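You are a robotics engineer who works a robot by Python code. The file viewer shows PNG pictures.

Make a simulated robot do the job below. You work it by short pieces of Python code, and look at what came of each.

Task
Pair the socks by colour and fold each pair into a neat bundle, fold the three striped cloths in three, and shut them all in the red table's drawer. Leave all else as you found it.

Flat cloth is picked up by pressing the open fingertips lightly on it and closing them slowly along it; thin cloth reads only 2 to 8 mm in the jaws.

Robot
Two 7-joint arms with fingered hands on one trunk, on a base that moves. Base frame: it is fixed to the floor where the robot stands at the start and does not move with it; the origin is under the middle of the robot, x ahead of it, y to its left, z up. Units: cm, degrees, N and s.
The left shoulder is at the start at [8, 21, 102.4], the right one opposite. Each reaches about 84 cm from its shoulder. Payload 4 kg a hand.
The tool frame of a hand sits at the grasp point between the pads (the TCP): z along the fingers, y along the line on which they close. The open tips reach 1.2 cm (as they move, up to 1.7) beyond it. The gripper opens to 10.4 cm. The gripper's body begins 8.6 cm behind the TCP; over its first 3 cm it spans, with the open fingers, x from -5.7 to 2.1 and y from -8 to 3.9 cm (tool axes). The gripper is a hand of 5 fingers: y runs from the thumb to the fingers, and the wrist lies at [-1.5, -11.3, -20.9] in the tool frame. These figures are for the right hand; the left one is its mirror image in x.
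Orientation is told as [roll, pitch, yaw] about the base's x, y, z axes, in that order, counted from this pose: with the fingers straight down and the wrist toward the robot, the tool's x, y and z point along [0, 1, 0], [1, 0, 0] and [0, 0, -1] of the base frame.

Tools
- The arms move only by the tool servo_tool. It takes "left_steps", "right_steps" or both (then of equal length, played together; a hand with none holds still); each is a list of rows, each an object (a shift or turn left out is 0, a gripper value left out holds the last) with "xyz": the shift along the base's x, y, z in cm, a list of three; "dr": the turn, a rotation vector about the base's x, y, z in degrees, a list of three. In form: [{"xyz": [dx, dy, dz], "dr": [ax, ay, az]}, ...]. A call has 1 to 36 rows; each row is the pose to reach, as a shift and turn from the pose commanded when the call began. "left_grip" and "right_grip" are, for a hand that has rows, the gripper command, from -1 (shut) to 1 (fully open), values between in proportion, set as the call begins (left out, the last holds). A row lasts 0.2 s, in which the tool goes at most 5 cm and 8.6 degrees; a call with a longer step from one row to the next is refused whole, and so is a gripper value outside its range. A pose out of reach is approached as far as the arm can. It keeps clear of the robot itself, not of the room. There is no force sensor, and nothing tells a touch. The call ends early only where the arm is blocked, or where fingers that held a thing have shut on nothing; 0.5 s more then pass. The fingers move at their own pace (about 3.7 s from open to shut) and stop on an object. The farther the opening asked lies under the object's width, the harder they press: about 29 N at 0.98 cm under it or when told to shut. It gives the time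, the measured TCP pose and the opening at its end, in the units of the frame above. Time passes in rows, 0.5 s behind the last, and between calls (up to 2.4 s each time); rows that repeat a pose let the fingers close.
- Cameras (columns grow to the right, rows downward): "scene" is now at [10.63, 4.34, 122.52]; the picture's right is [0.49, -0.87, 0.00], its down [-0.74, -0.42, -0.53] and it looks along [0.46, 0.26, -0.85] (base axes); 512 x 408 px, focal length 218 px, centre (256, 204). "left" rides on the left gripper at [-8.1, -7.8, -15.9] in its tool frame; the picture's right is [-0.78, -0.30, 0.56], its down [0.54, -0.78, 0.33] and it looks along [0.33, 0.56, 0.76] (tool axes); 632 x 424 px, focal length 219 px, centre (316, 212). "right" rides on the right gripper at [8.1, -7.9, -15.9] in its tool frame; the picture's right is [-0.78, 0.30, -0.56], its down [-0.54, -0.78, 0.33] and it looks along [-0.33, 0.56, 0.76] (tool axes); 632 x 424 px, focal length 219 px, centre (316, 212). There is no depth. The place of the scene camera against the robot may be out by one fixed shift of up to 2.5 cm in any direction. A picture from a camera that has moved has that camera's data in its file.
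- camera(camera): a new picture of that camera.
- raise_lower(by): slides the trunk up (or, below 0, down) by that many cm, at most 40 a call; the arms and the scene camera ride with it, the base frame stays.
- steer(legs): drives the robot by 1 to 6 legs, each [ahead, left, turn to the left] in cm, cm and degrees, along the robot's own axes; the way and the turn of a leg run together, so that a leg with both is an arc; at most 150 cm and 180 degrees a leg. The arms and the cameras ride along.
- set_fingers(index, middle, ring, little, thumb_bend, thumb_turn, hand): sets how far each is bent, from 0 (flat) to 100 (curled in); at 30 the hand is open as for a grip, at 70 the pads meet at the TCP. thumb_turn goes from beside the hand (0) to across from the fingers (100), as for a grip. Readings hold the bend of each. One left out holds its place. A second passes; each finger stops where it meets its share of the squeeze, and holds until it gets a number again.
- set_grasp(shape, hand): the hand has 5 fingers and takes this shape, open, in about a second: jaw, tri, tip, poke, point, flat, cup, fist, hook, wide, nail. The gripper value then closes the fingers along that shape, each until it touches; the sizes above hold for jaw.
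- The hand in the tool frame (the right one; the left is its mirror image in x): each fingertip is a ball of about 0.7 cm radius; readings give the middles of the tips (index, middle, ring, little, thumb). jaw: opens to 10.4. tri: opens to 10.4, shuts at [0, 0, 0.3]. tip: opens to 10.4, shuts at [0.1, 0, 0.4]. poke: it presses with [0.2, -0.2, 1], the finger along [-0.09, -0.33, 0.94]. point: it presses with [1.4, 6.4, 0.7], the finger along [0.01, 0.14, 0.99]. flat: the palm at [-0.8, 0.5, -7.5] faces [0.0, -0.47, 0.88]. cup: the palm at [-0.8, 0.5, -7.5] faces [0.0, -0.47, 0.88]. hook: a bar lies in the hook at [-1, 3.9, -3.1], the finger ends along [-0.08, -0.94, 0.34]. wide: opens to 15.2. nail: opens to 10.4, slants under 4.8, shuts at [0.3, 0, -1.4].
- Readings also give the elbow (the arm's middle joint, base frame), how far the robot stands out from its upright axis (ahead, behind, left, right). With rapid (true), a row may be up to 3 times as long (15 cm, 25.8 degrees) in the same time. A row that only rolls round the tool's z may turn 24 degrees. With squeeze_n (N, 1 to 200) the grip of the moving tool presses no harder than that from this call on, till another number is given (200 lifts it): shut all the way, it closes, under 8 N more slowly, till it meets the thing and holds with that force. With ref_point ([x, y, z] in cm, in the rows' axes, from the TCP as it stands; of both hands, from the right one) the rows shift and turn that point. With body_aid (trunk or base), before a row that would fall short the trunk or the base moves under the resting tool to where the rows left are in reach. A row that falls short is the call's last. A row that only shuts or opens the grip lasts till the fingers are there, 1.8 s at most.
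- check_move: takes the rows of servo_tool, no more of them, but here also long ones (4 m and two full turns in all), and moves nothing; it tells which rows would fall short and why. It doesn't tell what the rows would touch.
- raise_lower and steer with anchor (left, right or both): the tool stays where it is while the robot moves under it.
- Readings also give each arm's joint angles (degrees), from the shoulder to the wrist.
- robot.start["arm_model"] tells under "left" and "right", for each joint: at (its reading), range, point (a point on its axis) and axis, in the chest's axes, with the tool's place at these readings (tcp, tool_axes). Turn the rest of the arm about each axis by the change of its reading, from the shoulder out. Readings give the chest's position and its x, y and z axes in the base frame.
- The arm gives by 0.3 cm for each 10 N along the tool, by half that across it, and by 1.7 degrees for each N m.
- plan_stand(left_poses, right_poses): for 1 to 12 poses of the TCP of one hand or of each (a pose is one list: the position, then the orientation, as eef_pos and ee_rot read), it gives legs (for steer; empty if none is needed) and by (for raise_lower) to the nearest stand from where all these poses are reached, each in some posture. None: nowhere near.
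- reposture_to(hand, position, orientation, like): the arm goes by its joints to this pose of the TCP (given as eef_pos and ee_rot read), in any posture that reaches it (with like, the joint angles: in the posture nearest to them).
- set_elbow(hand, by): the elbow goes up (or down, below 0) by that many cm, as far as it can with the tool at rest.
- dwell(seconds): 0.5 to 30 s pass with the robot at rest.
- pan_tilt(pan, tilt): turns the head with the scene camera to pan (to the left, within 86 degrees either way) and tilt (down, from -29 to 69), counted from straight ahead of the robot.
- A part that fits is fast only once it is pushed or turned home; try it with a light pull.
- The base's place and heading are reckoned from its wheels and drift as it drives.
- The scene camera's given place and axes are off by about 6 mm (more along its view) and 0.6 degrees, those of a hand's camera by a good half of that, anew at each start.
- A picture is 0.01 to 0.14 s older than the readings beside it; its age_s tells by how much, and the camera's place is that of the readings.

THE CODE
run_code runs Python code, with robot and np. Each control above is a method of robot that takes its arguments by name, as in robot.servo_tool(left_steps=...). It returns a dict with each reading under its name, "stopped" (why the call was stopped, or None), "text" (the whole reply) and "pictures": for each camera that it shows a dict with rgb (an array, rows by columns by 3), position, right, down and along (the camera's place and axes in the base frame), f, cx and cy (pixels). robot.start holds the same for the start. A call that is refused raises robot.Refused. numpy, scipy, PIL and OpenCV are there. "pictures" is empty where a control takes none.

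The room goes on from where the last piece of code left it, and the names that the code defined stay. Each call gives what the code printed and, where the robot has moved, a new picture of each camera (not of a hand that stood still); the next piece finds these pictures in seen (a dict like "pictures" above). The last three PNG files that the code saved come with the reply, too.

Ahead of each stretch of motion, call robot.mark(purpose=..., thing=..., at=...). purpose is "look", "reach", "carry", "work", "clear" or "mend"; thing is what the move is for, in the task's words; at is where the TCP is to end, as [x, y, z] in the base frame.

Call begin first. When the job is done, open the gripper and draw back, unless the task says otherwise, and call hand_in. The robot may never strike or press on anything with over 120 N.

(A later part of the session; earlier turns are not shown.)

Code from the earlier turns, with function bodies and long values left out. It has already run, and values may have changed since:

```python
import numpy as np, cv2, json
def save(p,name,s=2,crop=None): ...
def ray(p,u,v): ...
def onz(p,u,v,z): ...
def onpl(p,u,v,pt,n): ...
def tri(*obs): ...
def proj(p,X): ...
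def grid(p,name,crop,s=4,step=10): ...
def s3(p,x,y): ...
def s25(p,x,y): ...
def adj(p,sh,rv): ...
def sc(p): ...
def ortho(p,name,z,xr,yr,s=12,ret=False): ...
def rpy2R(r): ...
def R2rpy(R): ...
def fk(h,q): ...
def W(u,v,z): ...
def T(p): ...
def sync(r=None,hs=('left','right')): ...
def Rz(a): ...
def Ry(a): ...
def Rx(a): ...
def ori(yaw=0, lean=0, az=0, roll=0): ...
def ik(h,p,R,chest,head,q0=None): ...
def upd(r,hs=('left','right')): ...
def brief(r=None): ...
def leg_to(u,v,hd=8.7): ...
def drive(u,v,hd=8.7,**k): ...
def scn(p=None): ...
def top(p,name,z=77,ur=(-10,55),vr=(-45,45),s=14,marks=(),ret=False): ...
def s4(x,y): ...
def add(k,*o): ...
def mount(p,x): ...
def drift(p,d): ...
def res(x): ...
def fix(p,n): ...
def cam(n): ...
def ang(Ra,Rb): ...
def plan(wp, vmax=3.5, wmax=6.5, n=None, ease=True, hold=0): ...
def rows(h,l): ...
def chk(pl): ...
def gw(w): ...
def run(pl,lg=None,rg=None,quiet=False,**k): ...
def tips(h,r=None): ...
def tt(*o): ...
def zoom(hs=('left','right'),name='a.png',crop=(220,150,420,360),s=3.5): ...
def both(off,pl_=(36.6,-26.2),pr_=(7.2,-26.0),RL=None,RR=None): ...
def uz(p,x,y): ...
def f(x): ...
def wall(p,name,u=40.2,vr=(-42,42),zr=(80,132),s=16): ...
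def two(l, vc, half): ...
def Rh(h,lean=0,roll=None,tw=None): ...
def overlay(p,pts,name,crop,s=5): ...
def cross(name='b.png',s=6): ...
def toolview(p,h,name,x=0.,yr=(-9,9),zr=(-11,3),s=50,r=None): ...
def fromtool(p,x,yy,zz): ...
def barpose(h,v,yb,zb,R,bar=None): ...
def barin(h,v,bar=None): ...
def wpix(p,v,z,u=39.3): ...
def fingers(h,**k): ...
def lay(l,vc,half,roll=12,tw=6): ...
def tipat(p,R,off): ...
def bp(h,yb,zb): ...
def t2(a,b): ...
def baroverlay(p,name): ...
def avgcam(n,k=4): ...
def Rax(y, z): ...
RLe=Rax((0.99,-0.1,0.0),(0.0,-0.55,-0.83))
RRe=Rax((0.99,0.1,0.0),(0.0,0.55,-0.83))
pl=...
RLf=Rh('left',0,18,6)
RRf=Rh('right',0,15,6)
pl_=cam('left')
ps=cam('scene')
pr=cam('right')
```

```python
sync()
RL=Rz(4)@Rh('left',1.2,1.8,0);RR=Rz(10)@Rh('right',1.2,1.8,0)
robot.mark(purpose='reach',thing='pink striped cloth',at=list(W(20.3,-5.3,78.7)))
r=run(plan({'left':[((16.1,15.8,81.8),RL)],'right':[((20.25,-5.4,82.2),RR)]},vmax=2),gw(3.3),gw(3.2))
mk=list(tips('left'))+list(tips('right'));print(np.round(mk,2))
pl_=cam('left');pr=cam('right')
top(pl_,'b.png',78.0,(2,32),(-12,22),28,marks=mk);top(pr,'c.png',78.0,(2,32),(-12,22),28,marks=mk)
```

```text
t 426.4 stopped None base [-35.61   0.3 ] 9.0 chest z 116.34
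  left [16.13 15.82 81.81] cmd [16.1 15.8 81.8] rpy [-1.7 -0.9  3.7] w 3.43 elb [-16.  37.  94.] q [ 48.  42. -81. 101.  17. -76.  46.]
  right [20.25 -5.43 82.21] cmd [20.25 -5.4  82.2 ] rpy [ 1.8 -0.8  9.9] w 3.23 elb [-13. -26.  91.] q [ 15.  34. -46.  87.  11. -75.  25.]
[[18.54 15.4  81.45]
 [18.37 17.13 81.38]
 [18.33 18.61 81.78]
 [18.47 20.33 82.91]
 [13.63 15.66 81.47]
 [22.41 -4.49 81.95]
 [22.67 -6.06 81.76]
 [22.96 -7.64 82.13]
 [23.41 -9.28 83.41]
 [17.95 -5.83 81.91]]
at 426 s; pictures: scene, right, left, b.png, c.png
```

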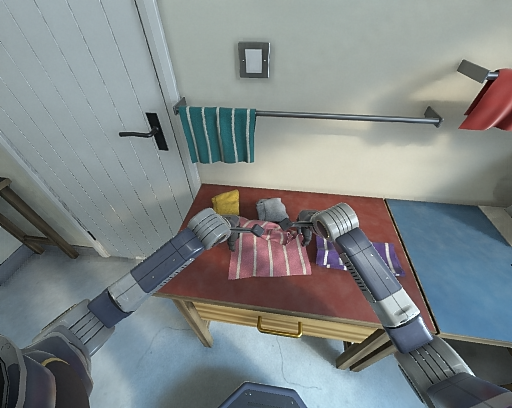

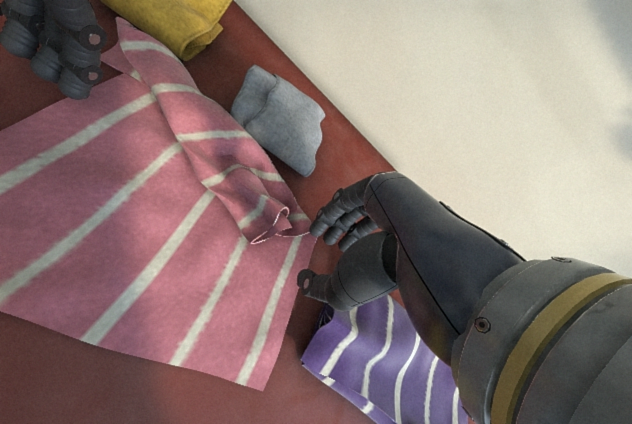

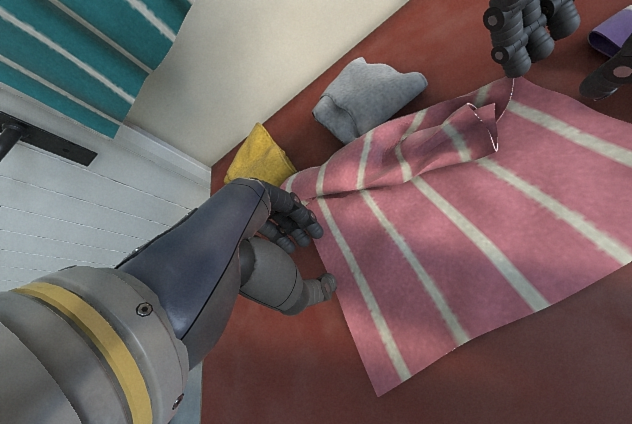

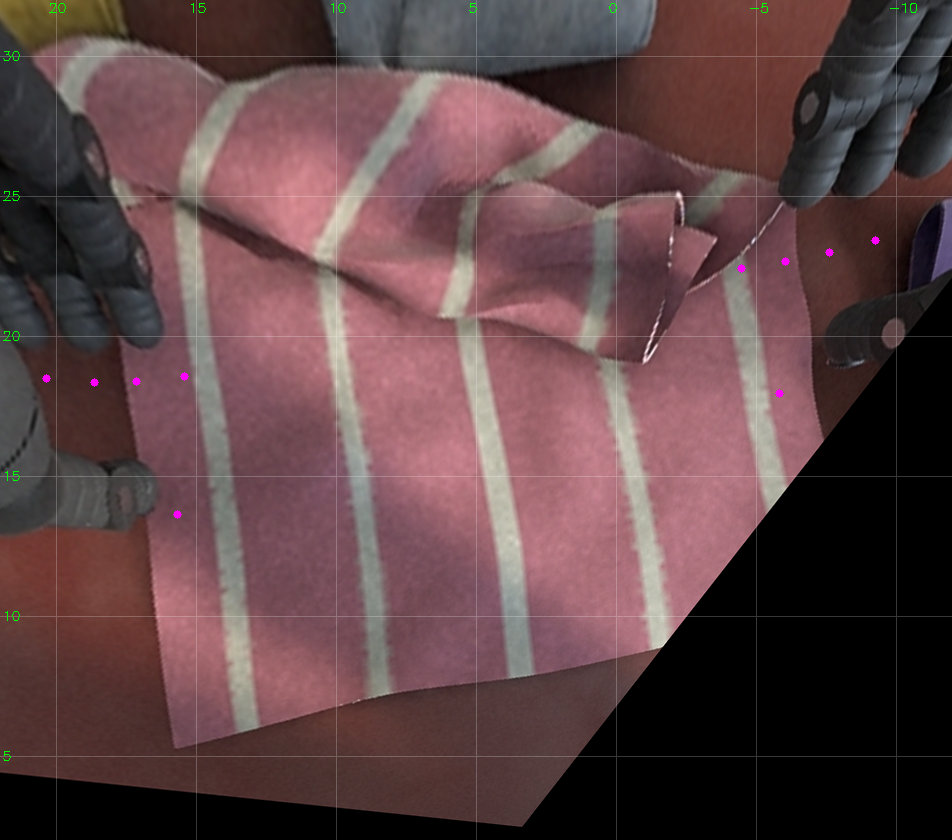

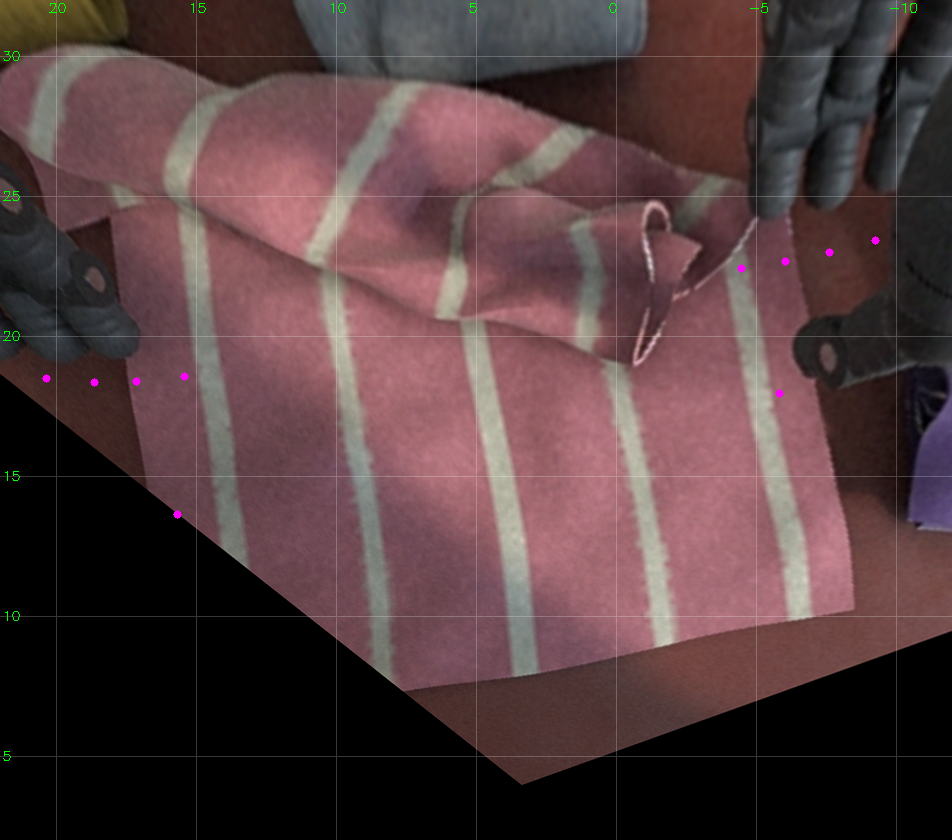

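```python
r=run(plan({'left':[((16.0,15.55,80.3),None),((16.0,15.5,78.7),None)],'right':[((19.7,-5.7,80.3),None),((19.95,-5.5,78.7),None)]},vmax=1.3));print(tips('left').round(2),tips('right').round(2))
r=run(plan({'left':[(None,None)],'right':[(None,None)]},n=8,ease=False),-1,-1);print(r['left_bend'],r['right_bend'])
zoom(name='a.png',crop=(160,130,460,380),s=2.4)
```

```text
t 427.9 stopped None base [-35.62   0.29] 9.0 chest z 116.38
  left [15.93 15.54 79.26] cmd [16.  15.5 78.7] rpy [-1.8 -1.   3.7] w 3.53 elb [-17.  37.  93.] q [ 49.  39. -83.  98.  14. -72.  46.]
  right [19.96 -5.59 79.29] cmd [19.95 -5.5  78.7 ] rpy [ 1.8 -0.9  9.9] w 3.33 elb [-14. -26.  90.] q [ 16.  31. -47.  85.  10. -70.  25.]
[[18.3  15.05 78.95]
 [18.31 16.88 78.94]
 [17.85 18.39 79.21]
 [17.94 20.   80.33]
 [13.55 15.41 78.98]] [[22.12 -4.66 79.03]
 [22.39 -6.23 78.84]
 [22.68 -7.81 79.21]
 [23.11 -9.45 80.49]
 [17.49 -6.01 78.94]]
t 431.6 stopped None base [-35.61   0.3 ] 9.0 chest z 116.35
  left [16.03 15.45 79.22] cmd [16.  15.5 78.7] rpy [-2.  -1.6  3.6] w 0.56 elb [-18.  37.  93.] q [ 49.  39. -83.  98.  14. -71.  46.]
  right [19.95 -5.52 79.21] cmd [19.95 -5.5  78.7 ] rpy [ 1.9 -0.9 10. ] w 0.0 elb [-14. -26.  90.] q [ 16.  31. -47.  85.  10. -70.  25.]
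[67.0, 71.0, 71.0, 71.0, 69.0, 100.0] [71.0, 73.0, 72.0, 72.0, 63.0, 100.0]
at 432 s; pictures: scene, right, left, a.png
```

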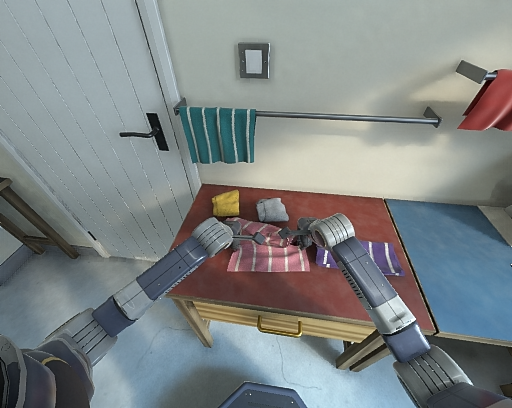

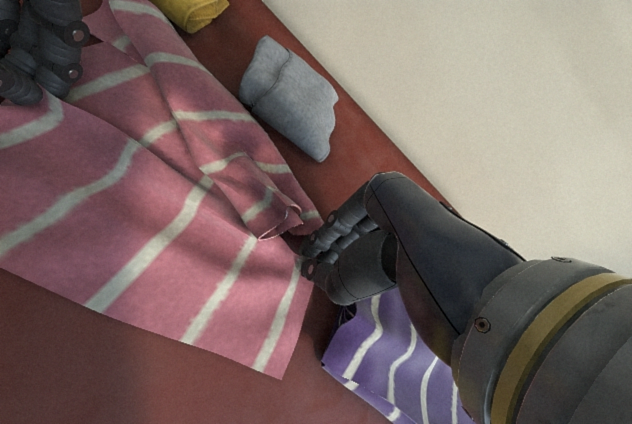

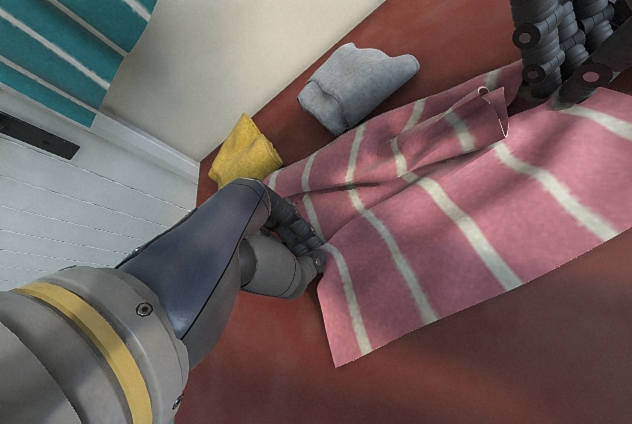

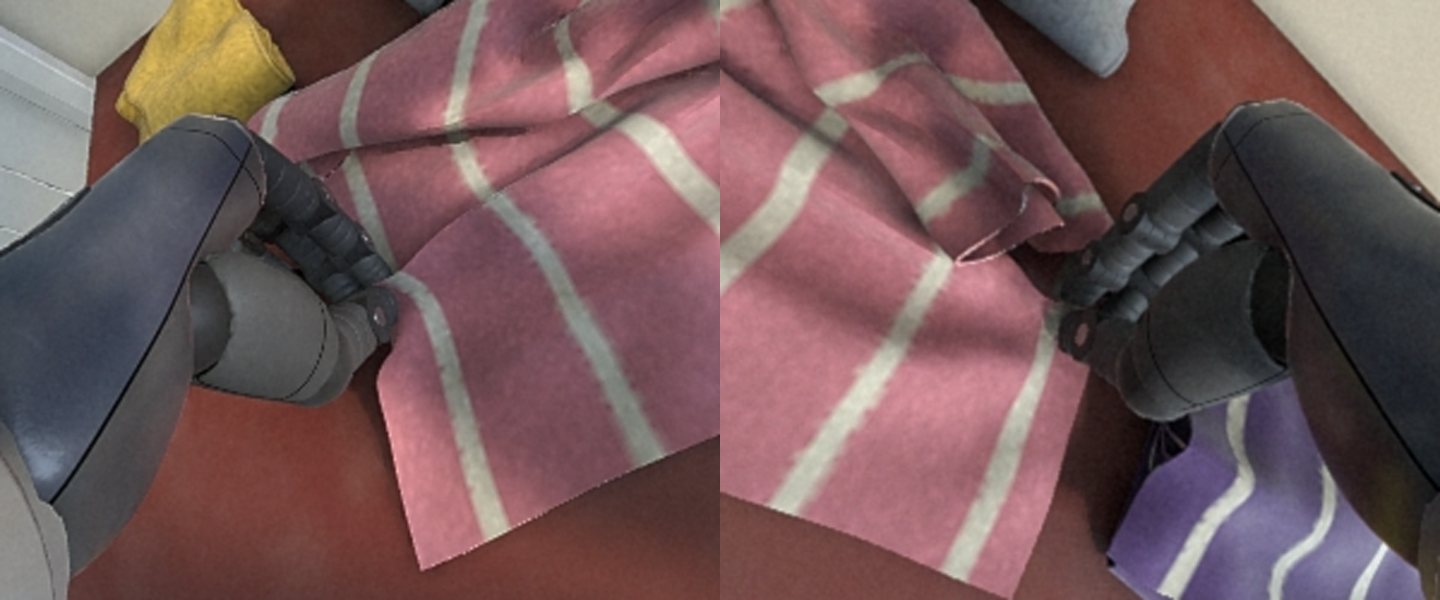

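```python
robot.mark(purpose='work',thing='pink striped cloth',at=list(W(15,6,104)))
r=run(plan({'left':[((16.5,15.8,84.5),Rh('left',3,3,0))],'right':[((19,-5.4,84.5),Rh('right',3,3,10))]},vmax=1.8))
zoom(name='a.png',crop=(100,100,520,400),s=1.7)
```

```text
t 433.4 stopped None base [-35.61   0.3 ] 9.0 chest z 116.38
  left [16.53 15.87 84.51] cmd [16.5 15.8 84.5] rpy [-2.7 -2.8 -0.3] w 0.1 elb [-16.  38.  95.] q [ 49.  45. -79. 103.  22. -75.  42.]
  right [19.06 -5.44 84.56] cmd [19.  -5.4 84.5] rpy [ 2.2 -2.4 10. ] w 0.0 elb [-13. -27.  91.] q [ 17.  34. -47.  93.  11. -78.  26.]
at 433 s; pictures: scene, right, left, a.png
```

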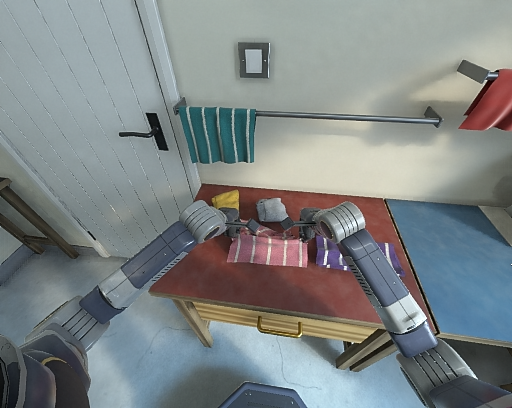

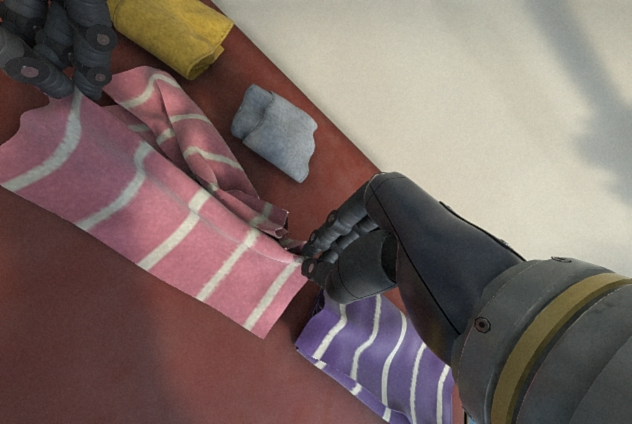

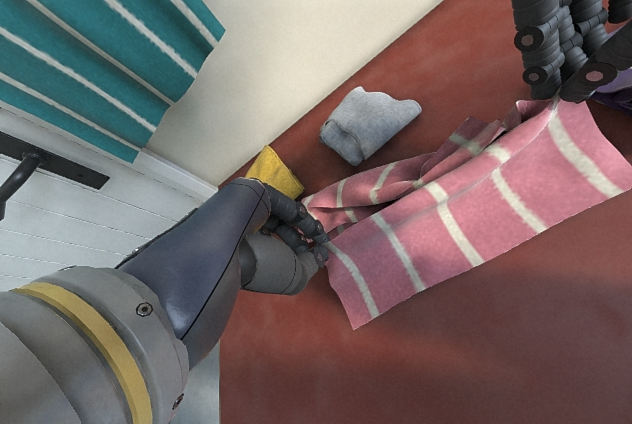

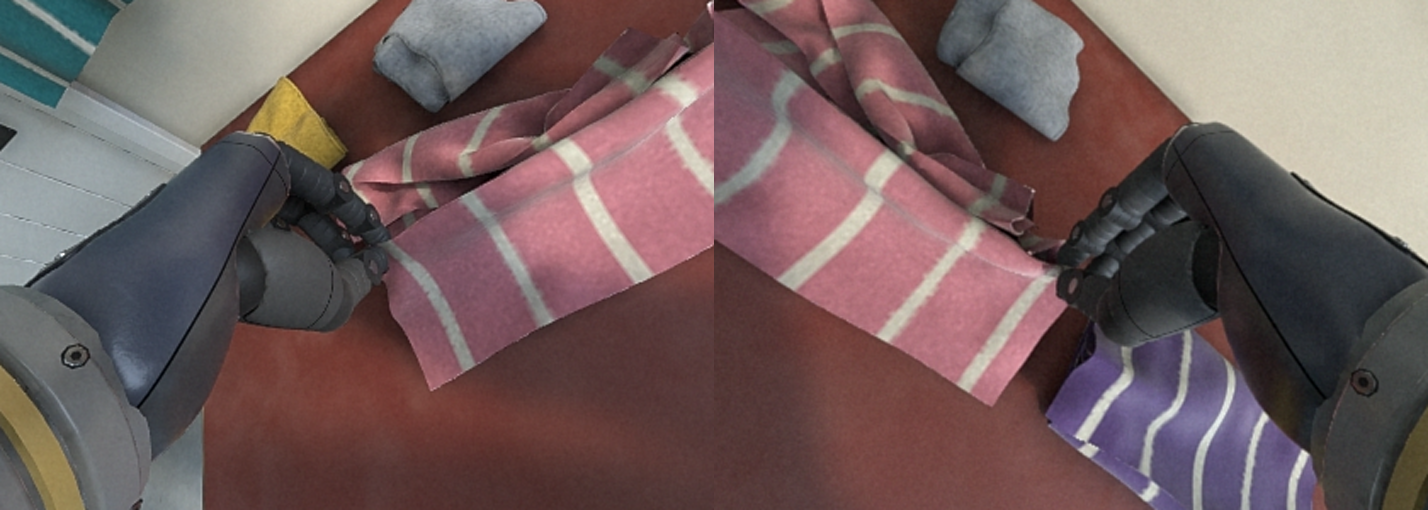

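```python
r=run(plan({'left':[((17,16.5,95),Rh('left',10,5,4)),((14,16.8,107),Rh('left',22,6,5))],'right':[((17.5,-5,95),Rh('right',10,5,6)),((14,-4.8,107),Rh('right',22,6,5))]},vmax=3.0,hold=1))
pl_=cam('left');ps=cam('scene');pr=cam('right')
save(ps,'a.png',4,(190,130,350,290));save(pl_,'b.png',2)
```

```text
t 435.8 stopped None base [-35.61   0.3 ] 9.0 chest z 116.28
  left [ 13.98  16.88 107.03] cmd [ 14.   16.8 107. ] rpy [ -4.  -21.8  -5.4] w 0.07 elb [-12.  43. 102.] q [ 50.  65. -56. 124.  39. -88.  43.]
  right [ 14.08  -4.78 107.03] cmd [ 14.   -4.8 107. ] rpy [  3.6 -21.6   5.7] w 0.0 elb [ -5. -25.  97.] q [   9.   53.  -39.  119.    9. -105.   37.]
at 438 s; pictures: scene, right, left, a.png, b.png
```

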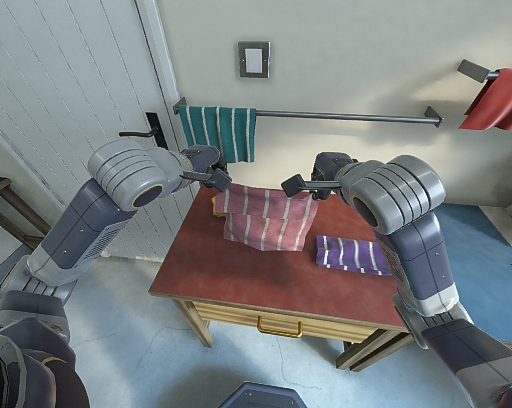

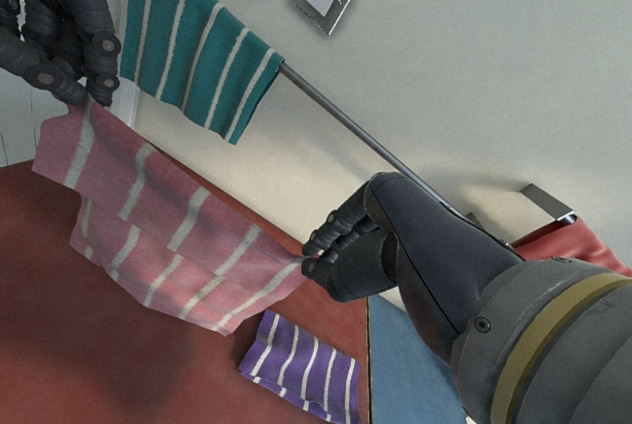

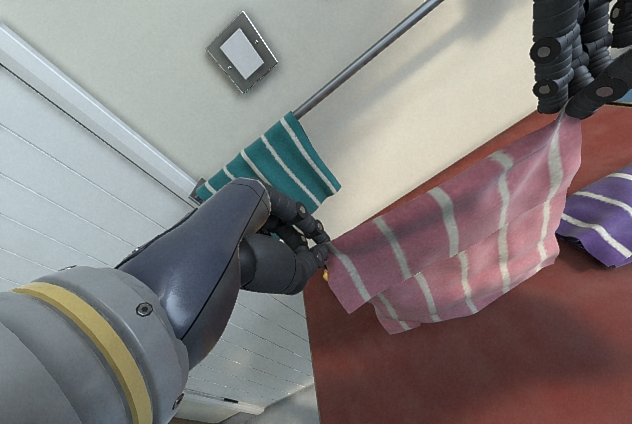

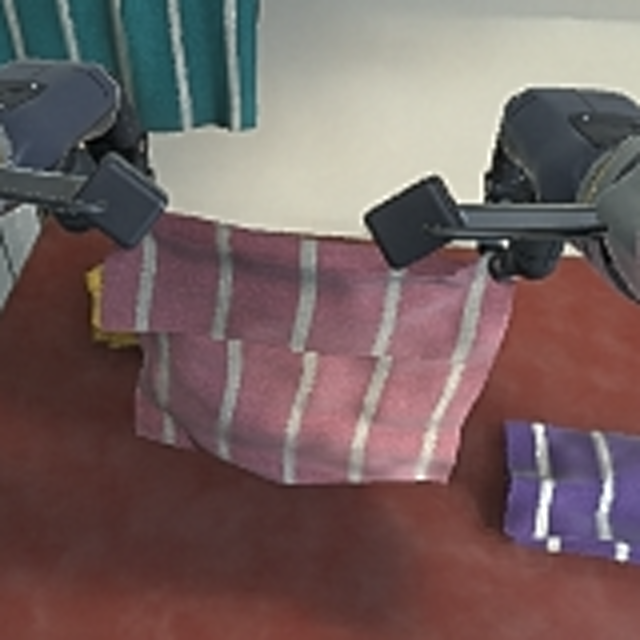

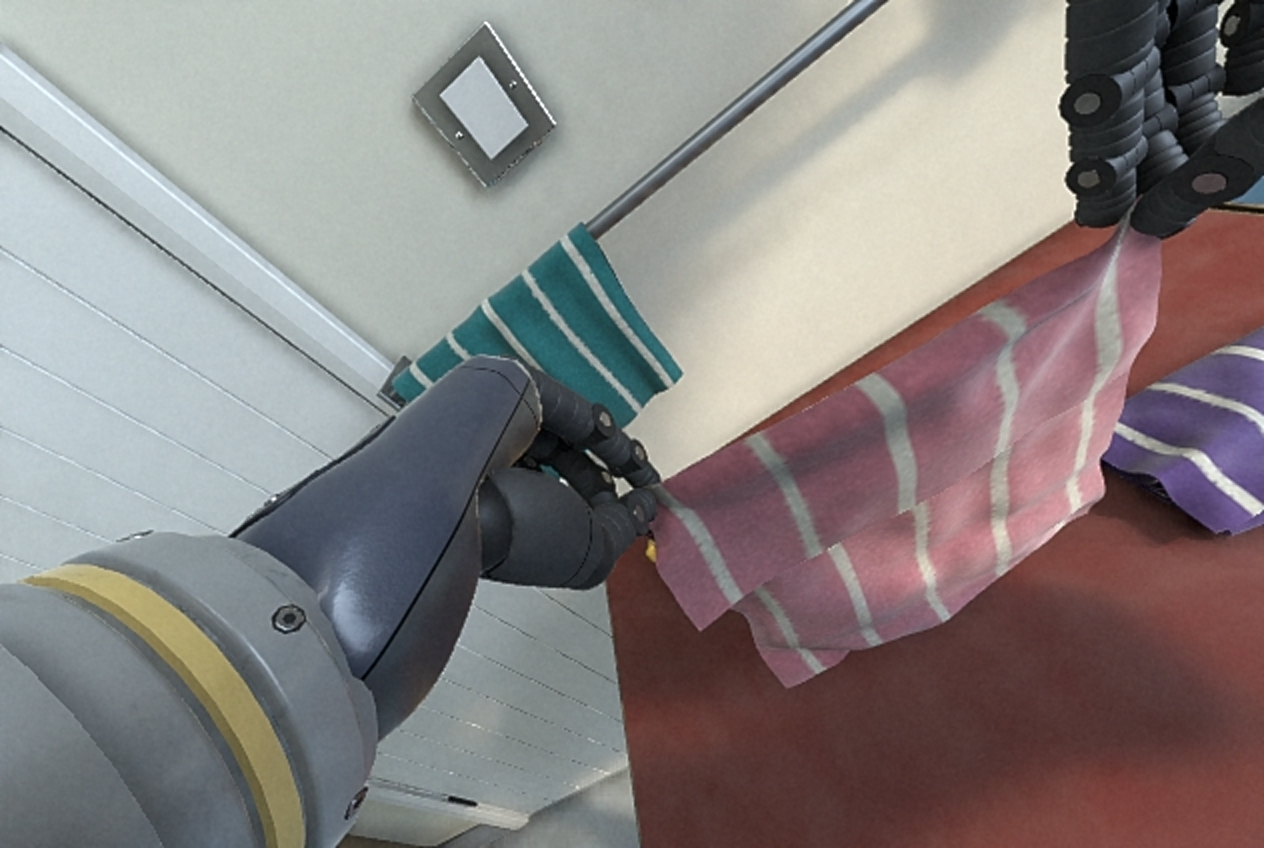

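```python
pl_=cam('left');ps=cam('scene');pr=cam('right')
grid(ps,'a.png',(205,195,325,260),11,5);grid(pl_,'b.png',(330,200,590,355),5);grid(pr,'c.png',(20,150,310,345),4.5)
```

```text
at 439 s; pictures: a.png, b.png, c.png
```

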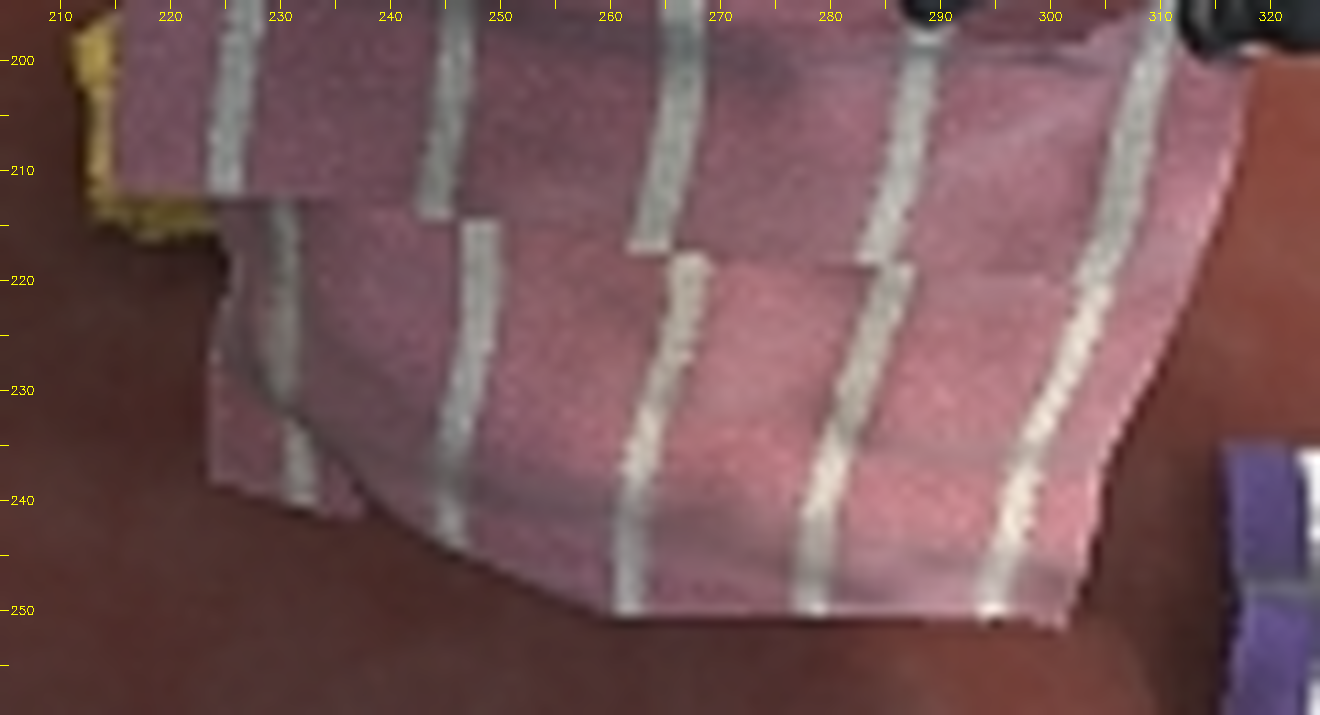

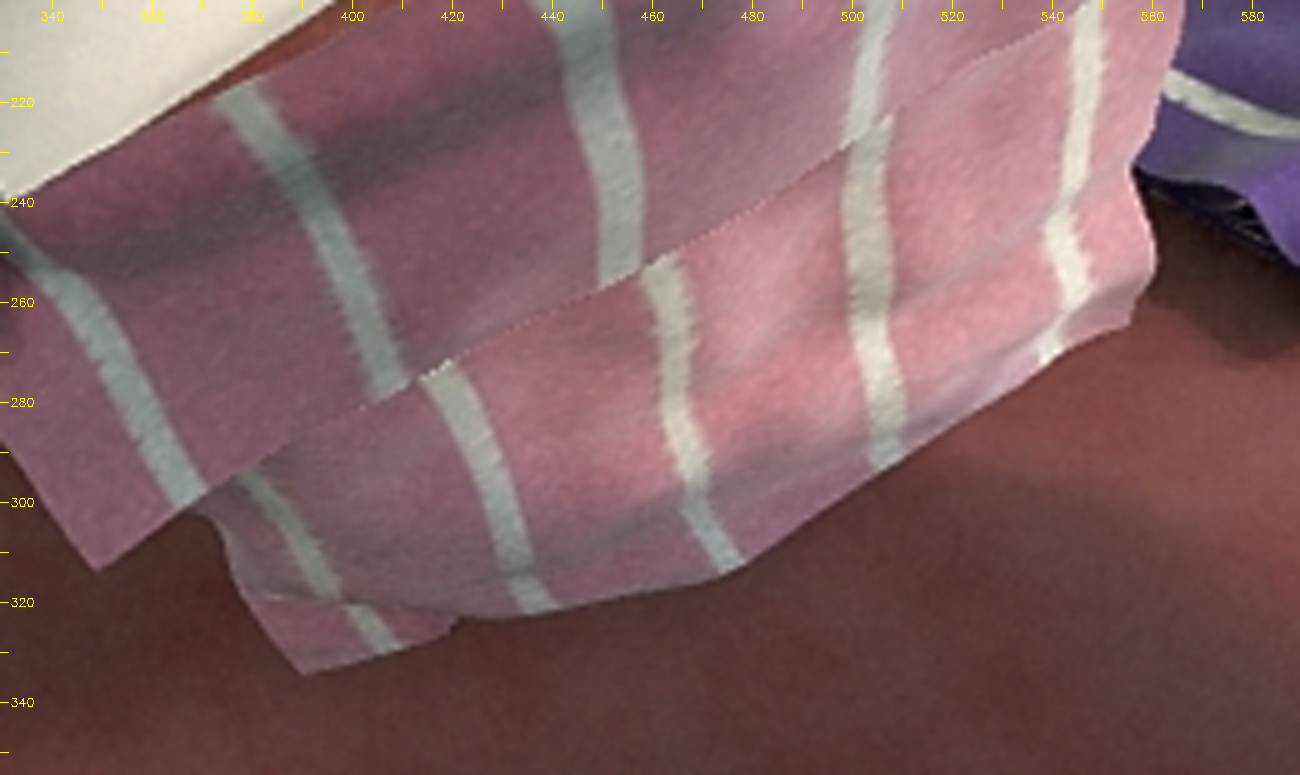

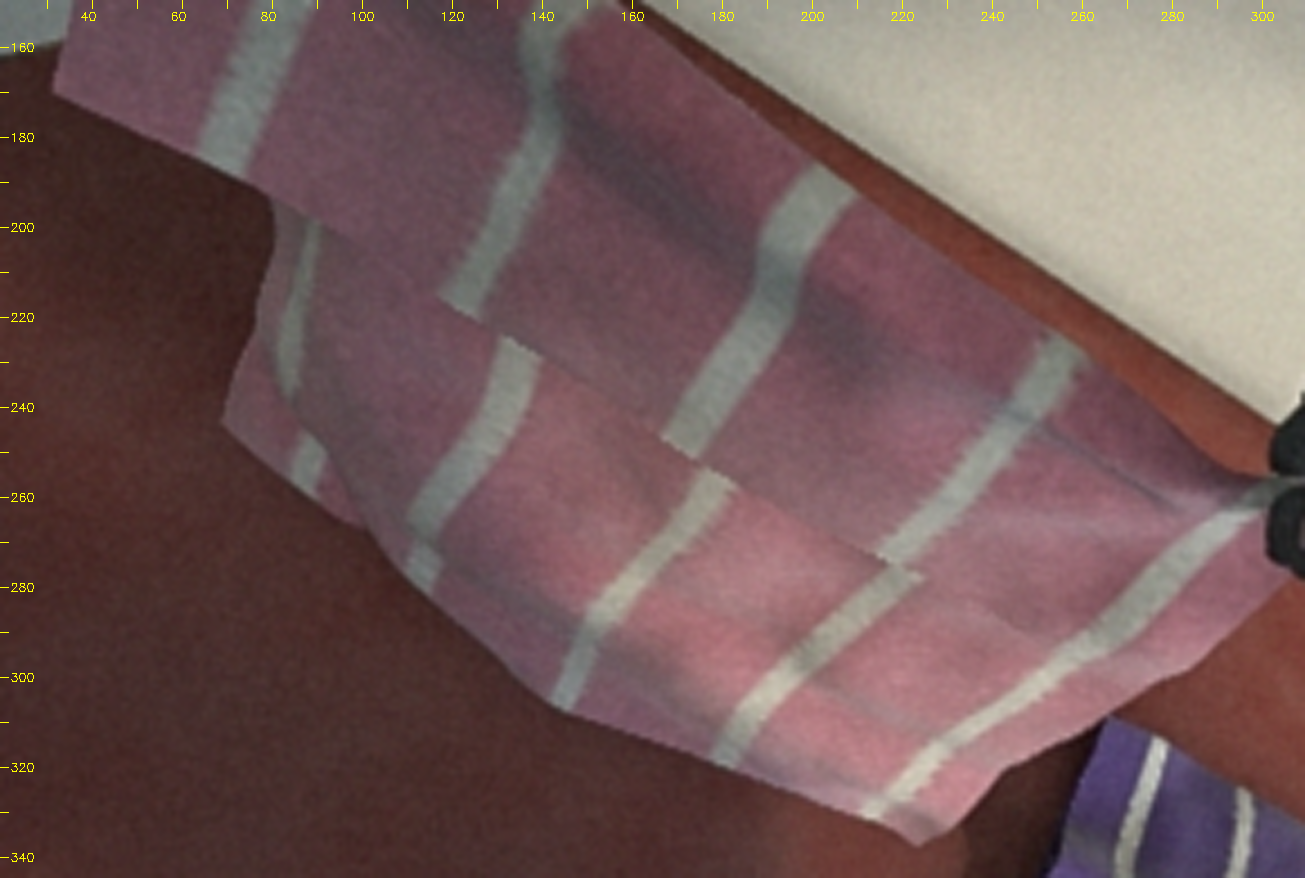

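```python
import inspect
ps=cam('scene'); pl_=cam('left'); pr_=cam('right')
save(ps,'s.png',2); save(pl_,'l.png',1.5); save(pr_,'r.png',1.5)
print(brief())
```

```text
t 435.8 stopped None base [-35.61   0.3 ] 9.0 chest z 116.28
  left [ 13.98  16.88 107.03] cmd [ 14.   16.8 107. ] rpy [ -4.  -21.8  -5.4] w 0.07 elb [-12.  43. 102.] q [ 50.  65. -56. 124.  39. -88.  43.]
  right [ 14.08  -4.78 107.03] cmd [ 14.   -4.8 107. ] rpy [  3.6 -21.6   5.7] w 0.0 elb [ -5. -25.  97.] q [   9.   53.  -39.  119.    9. -105.   37.]
None
at 439 s; pictures: s.png, l.png, r.png
```

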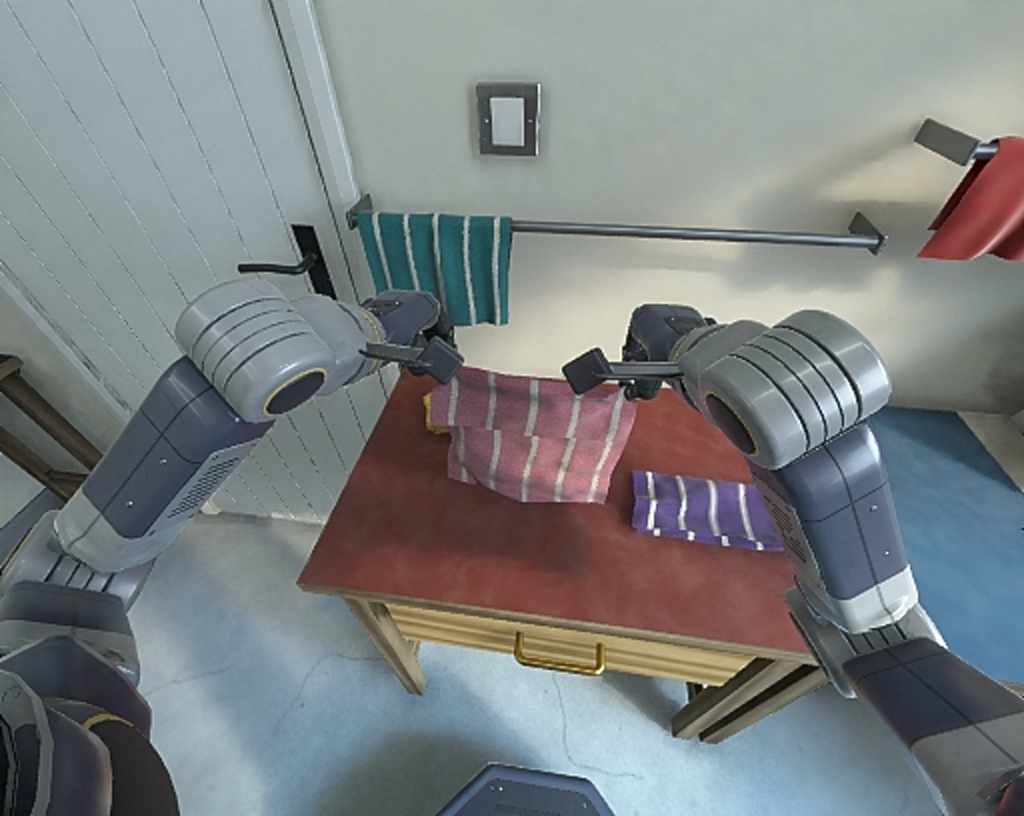

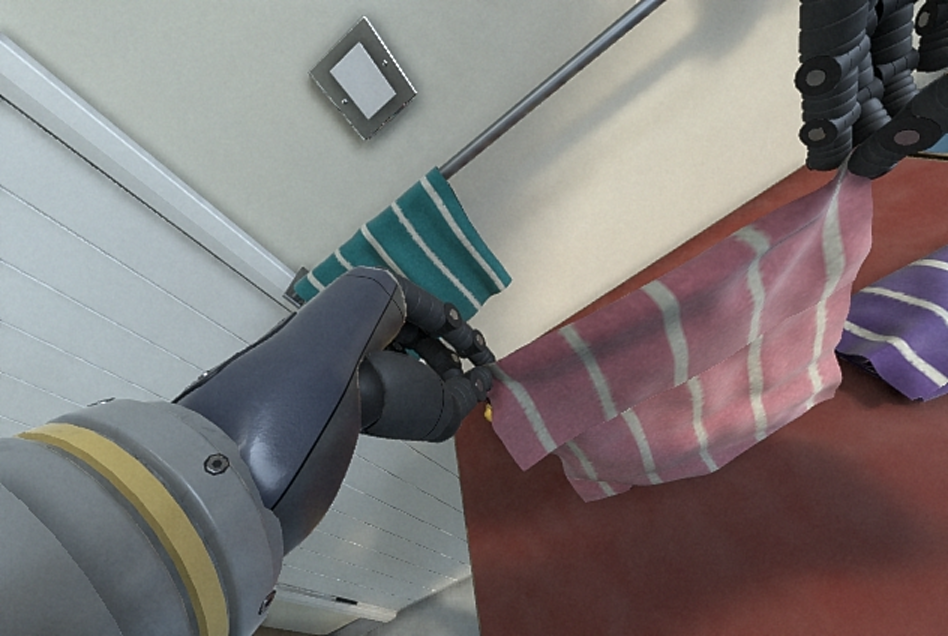

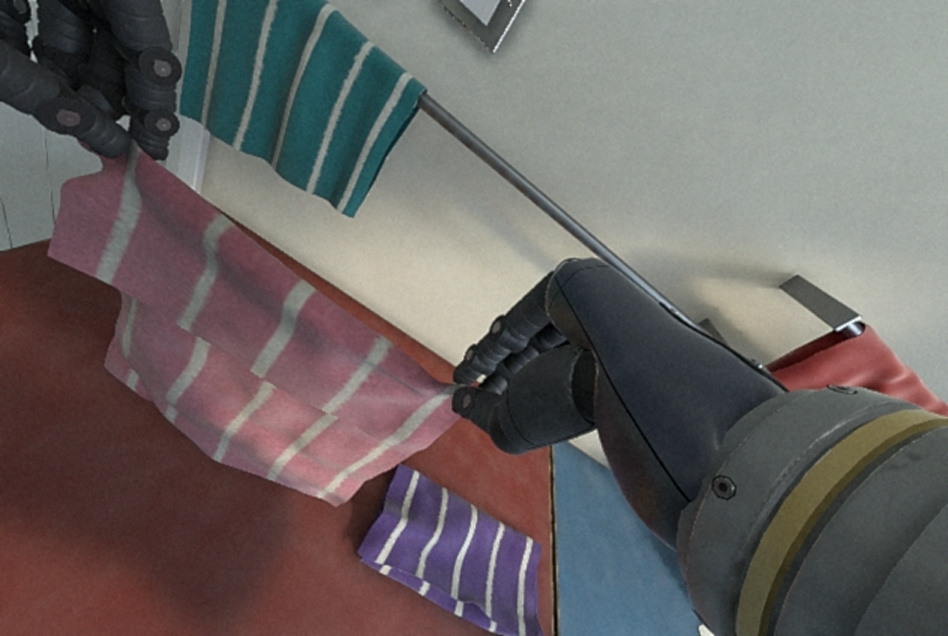

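```python
for nm,(s,l,r) in dict(BL=((448,475),(585,501),(105,365)),BR=((604,503),(835,395),(345,503)),mid=((522,501),(715,470),(218,462)),fBL=((432,424),(527,470),(49,255))).items():
    print(nm,tt((ps,s[0]/2,s[1]/2),(pl_,l[0]/1.5,l[1]/1.5),(pr_,r[0]/1.5,r[1]/1.5)))
save(avgcam('scene'),'s.png',6,(200,170,340,270)); save(avgcam('left'),'l.png',3.5,(310,100,600,350)); save(avgcam('right'),'r.png',3.2,(20,80,330,350))
```

```text
BL (array([16.32, 19.1 , 82.61]), [0.01, 0.02, 0.01])
BR (array([15.82, -5.78, 80.56]), [0.34, 0.25, 0.47])
mid (array([14.37,  6.78, 80.59]), [0.32, 0.12, 0.22])
fBL (array([13.19, 18.68, 97.84]), [0.12, 0.02, 0.13])
at 439 s; pictures: s.png, l.png, r.png
```

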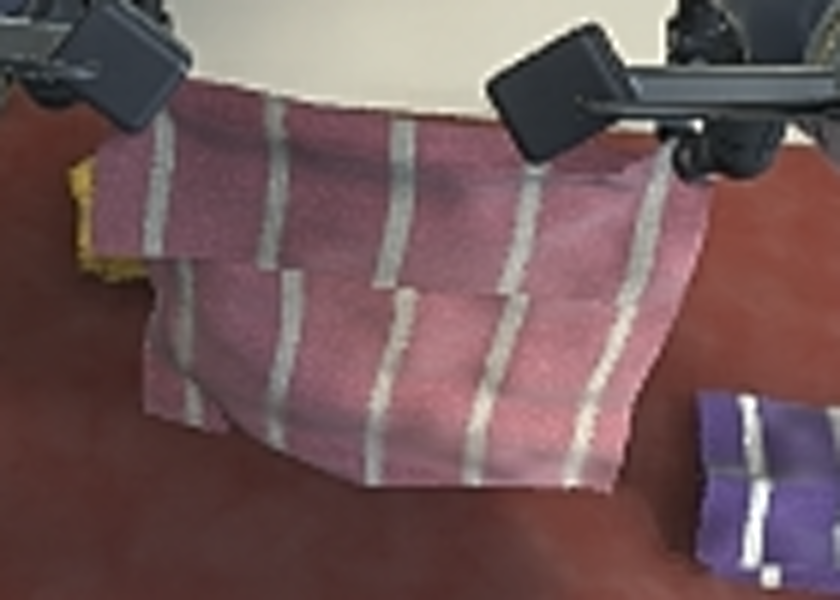

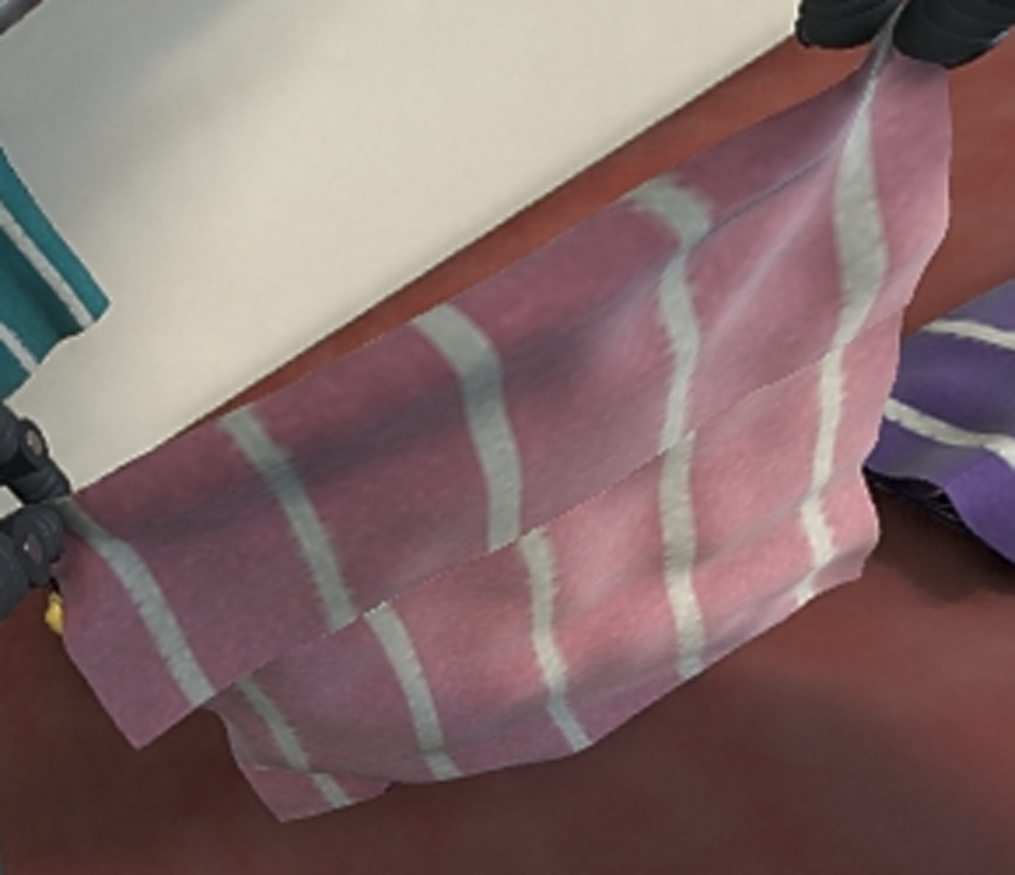

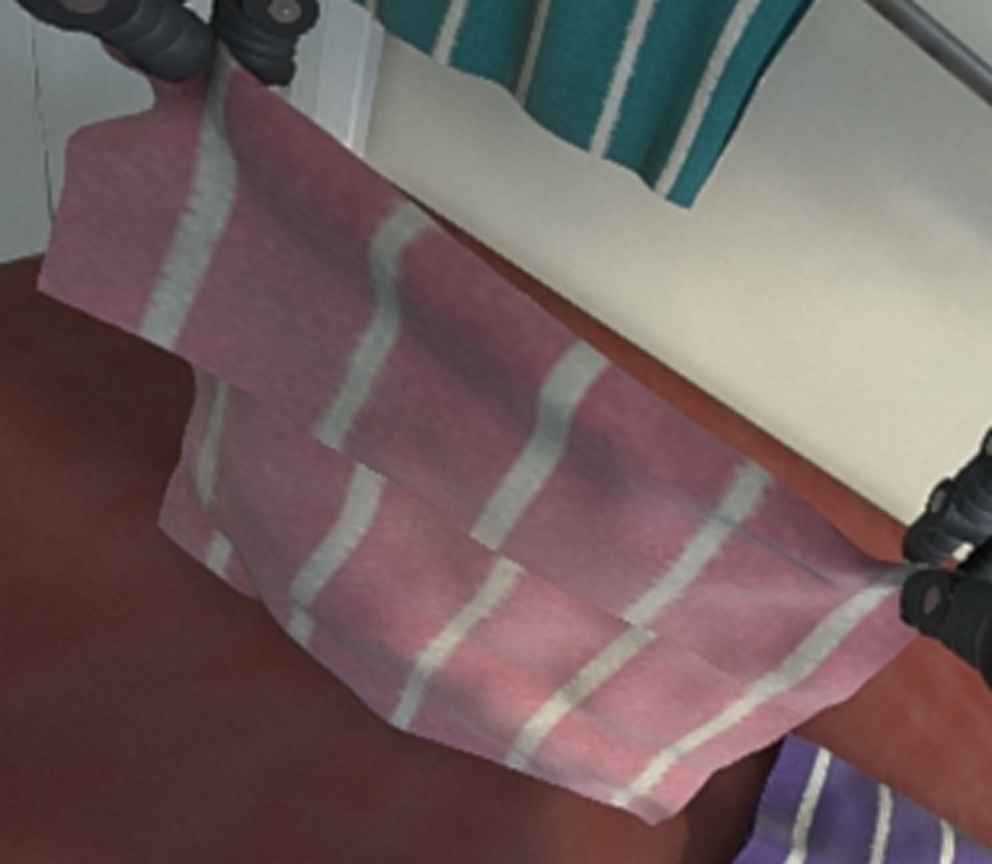

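```python
pL=avgcam('left');pR=avgcam('right');pS=avgcam('scene')
Lz=lambda x,y:(310+x/3.5,100+y/3.5); Rz_=lambda x,y:(20+x/3.2,80+y/3.2); Sz=lambda x,y:(200+x/6,170+y/6)
def curve3(A,B,pa,pb):
    B=np.array(B,float); t=np.linspace(0,len(B)-1,300); Bs=np.c_[np.interp(t,range(len(B)),B[:,0]),np.interp(t,range(len(B)),B[:,1])]
    out=[]
    for a in A:
        best=min((sum(e),tuple(x)) for x,e in (tt((pa,*a),(pb,*b)) for b in Bs[::2]))
        out.append(np.r_[best[1],best[0]])
    return np.array(out)
SL={1:[(243,685),(275,725),(300,765),(320,782),(338,805)],2:[(378,608),(405,660),(422,715),(432,750),(445,778)],3:[(535,535),(543,600),(543,650),(553,700),(565,720),(580,745)],4:[(682,440),(676,500),(682,570),(688,630),(692,672)],5:[(832,360),(825,440),(812,505),(825,555),(803,600)]}
SR={1:[(222,380),(215,425),(203,460),(207,500),(222,545),(215,570)],2:[(370,470),(362,510),(325,565),(300,595),(300,620),(298,640)],3:[(510,565),(495,595),(440,655),(415,690),(400,725)],4:[(640,630),(590,675),(530,730),(515,765)],5:[(790,680),(720,730),(665,755),(640,785),(620,803)]}
for k in SL:
    print(k);print(np.round(curve3([Lz(*q) for q in SL[k]],[Rz_(*q) for q in SR[k]],pL,pR),1))
```

```text
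1
[[14.8 15.5 95.5  0. ]
 [14.6 15.6 92.7  0. ]
 [15.3 16.3 88.1  0. ]
 [15.9 16.4 84.8  0. ]
 [16.1 16.6 81.8  0. ]]
2
[[14.4 10.4 96.2  0. ]
 [14.5 10.6 92.8  0. ]
 [14.3 11.2 89.3  0. ]
 [14.4 11.7 86.4  0. ]
 [15.  12.  82.2  0. ]]
3
[[14.2  5.4 95.8  0. ]
 [14.6  5.8 91.6  0. ]
 [14.9  6.4 88.   0. ]
 [15.   6.8 84.2  0. ]
 [14.7  6.8 82.8  0. ]
 [14.5  6.7 80.7  0. ]]
4
[[14.3  0.8 96.4  0. ]
 [14.5  1.1 93.3  0. ]
 [14.3  1.5 89.8  0. ]
 [14.1  1.9 86.2  0. ]
 [14.9  1.7 81.2  0.1]]
5
[[15.2 -4.5 94.6  0. ]
 [14.9 -3.9 91.4  0. ]
 [14.6 -3.1 88.9  0. ]
 [14.3 -3.1 86.2  0. ]
 [15.6 -3.5 80.7  0.1]]
at 439 s; pictures: none, as the robot has not moved
```

```python
robot.mark(purpose='work',thing='pink striped cloth (fold in three)',at=list(W(17,14,99)))
vc=3.3;hf=10.8
pl=plan(two([(9.5,105.6,18,6,5),(11,103.5,18,6,5),(14,102,20,6,5),(17,99.3,20,6,5)],vc,hf),vmax=1.6)
print(chk(pl))
r=run(pl)
ps=avgcam('scene');pL=avgcam('left');pR=avgcam('right')
save(ps,'s.png',5,(180,160,360,290)); save(pL,'l.png',2.6,(260,80,632,400)); save(pR,'r.png',2.6,(0,80,372,400))
```

```text
every row is in reach
left fingertips at the last pose, as now bent (base frame): [[61.2, 40.9, 99.3], [60.2, 42.8, 99.2], [60.0, 44.4, 99.2], [59.7, 46.1, 100.3], [59.9, 41.3, 99.4]]
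right fingertips at the last pose, as now bent (base frame): [[63.0, 20.9, 99.0], [63.3, 19.1, 98.9], [63.9, 17.6, 99.0], [64.1, 16.1, 100.2], [62.0, 20.0, 98.7]]
{'stopped': None, 'text': 'every row is in reach\nleft fingertips at the last pose, as now bent (base frame): [[61.2, 40.9, 99.3], [60.2, 42.8, 99.2], [60.0, 44.4, 99.2], [59.7, 46.1, 100.3], [59.9, 41.3, 99.4]]\nright fingertips at the last pose, as now bent (base frame): [[63.0, 20.9, 99.0], [63.3, 19.1, 98.9], [63.9, 17.6, 99.0], [64.1, 16.1, 100.2], [62.0, 20.0, 98.7]]', 'every row is in reach': '', 'left fingertips at the last pose, as now bent (base frame)': [[61.2, 40.9, 99.3], [60.2, 42.8, 99.2], [60.0, 44.4, 99.2], [59.7, 46.1, 100.3], [59.9, 41.3, 99.4]], 'right fingertips at the last pose, as now bent (base frame)': [[63.0, 20.9, 99.0], [63.3, 19.1, 98.9], [63.9, 17.6, 99.0], [64.1, 16.1, 100.2], [62.0, 20.0, 98.7]], 'pictures': {}}
t 442.0 stopped None base [-35.61   0.3 ] 9.0 chest z 116.34
  left [17.01 14.14 99.24] cmd [17.  14.1 99.3] rpy [ -3.9 -19.6  -5.4] w 0.07 elb [-13.  41.  99.] q [ 48.  56. -70. 118.  26. -78.  45.]
  right [17.01 -7.53 99.3 ] cmd [17.  -7.5 99.3] rpy [  4.  -19.5   5.7] w 0.0 elb [-12. -27.  92.] q [ 18.  38. -43. 116.   6. -89.  30.]
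at 443 s; pictures: scene, right, left, s.png, l.png, r.png
```

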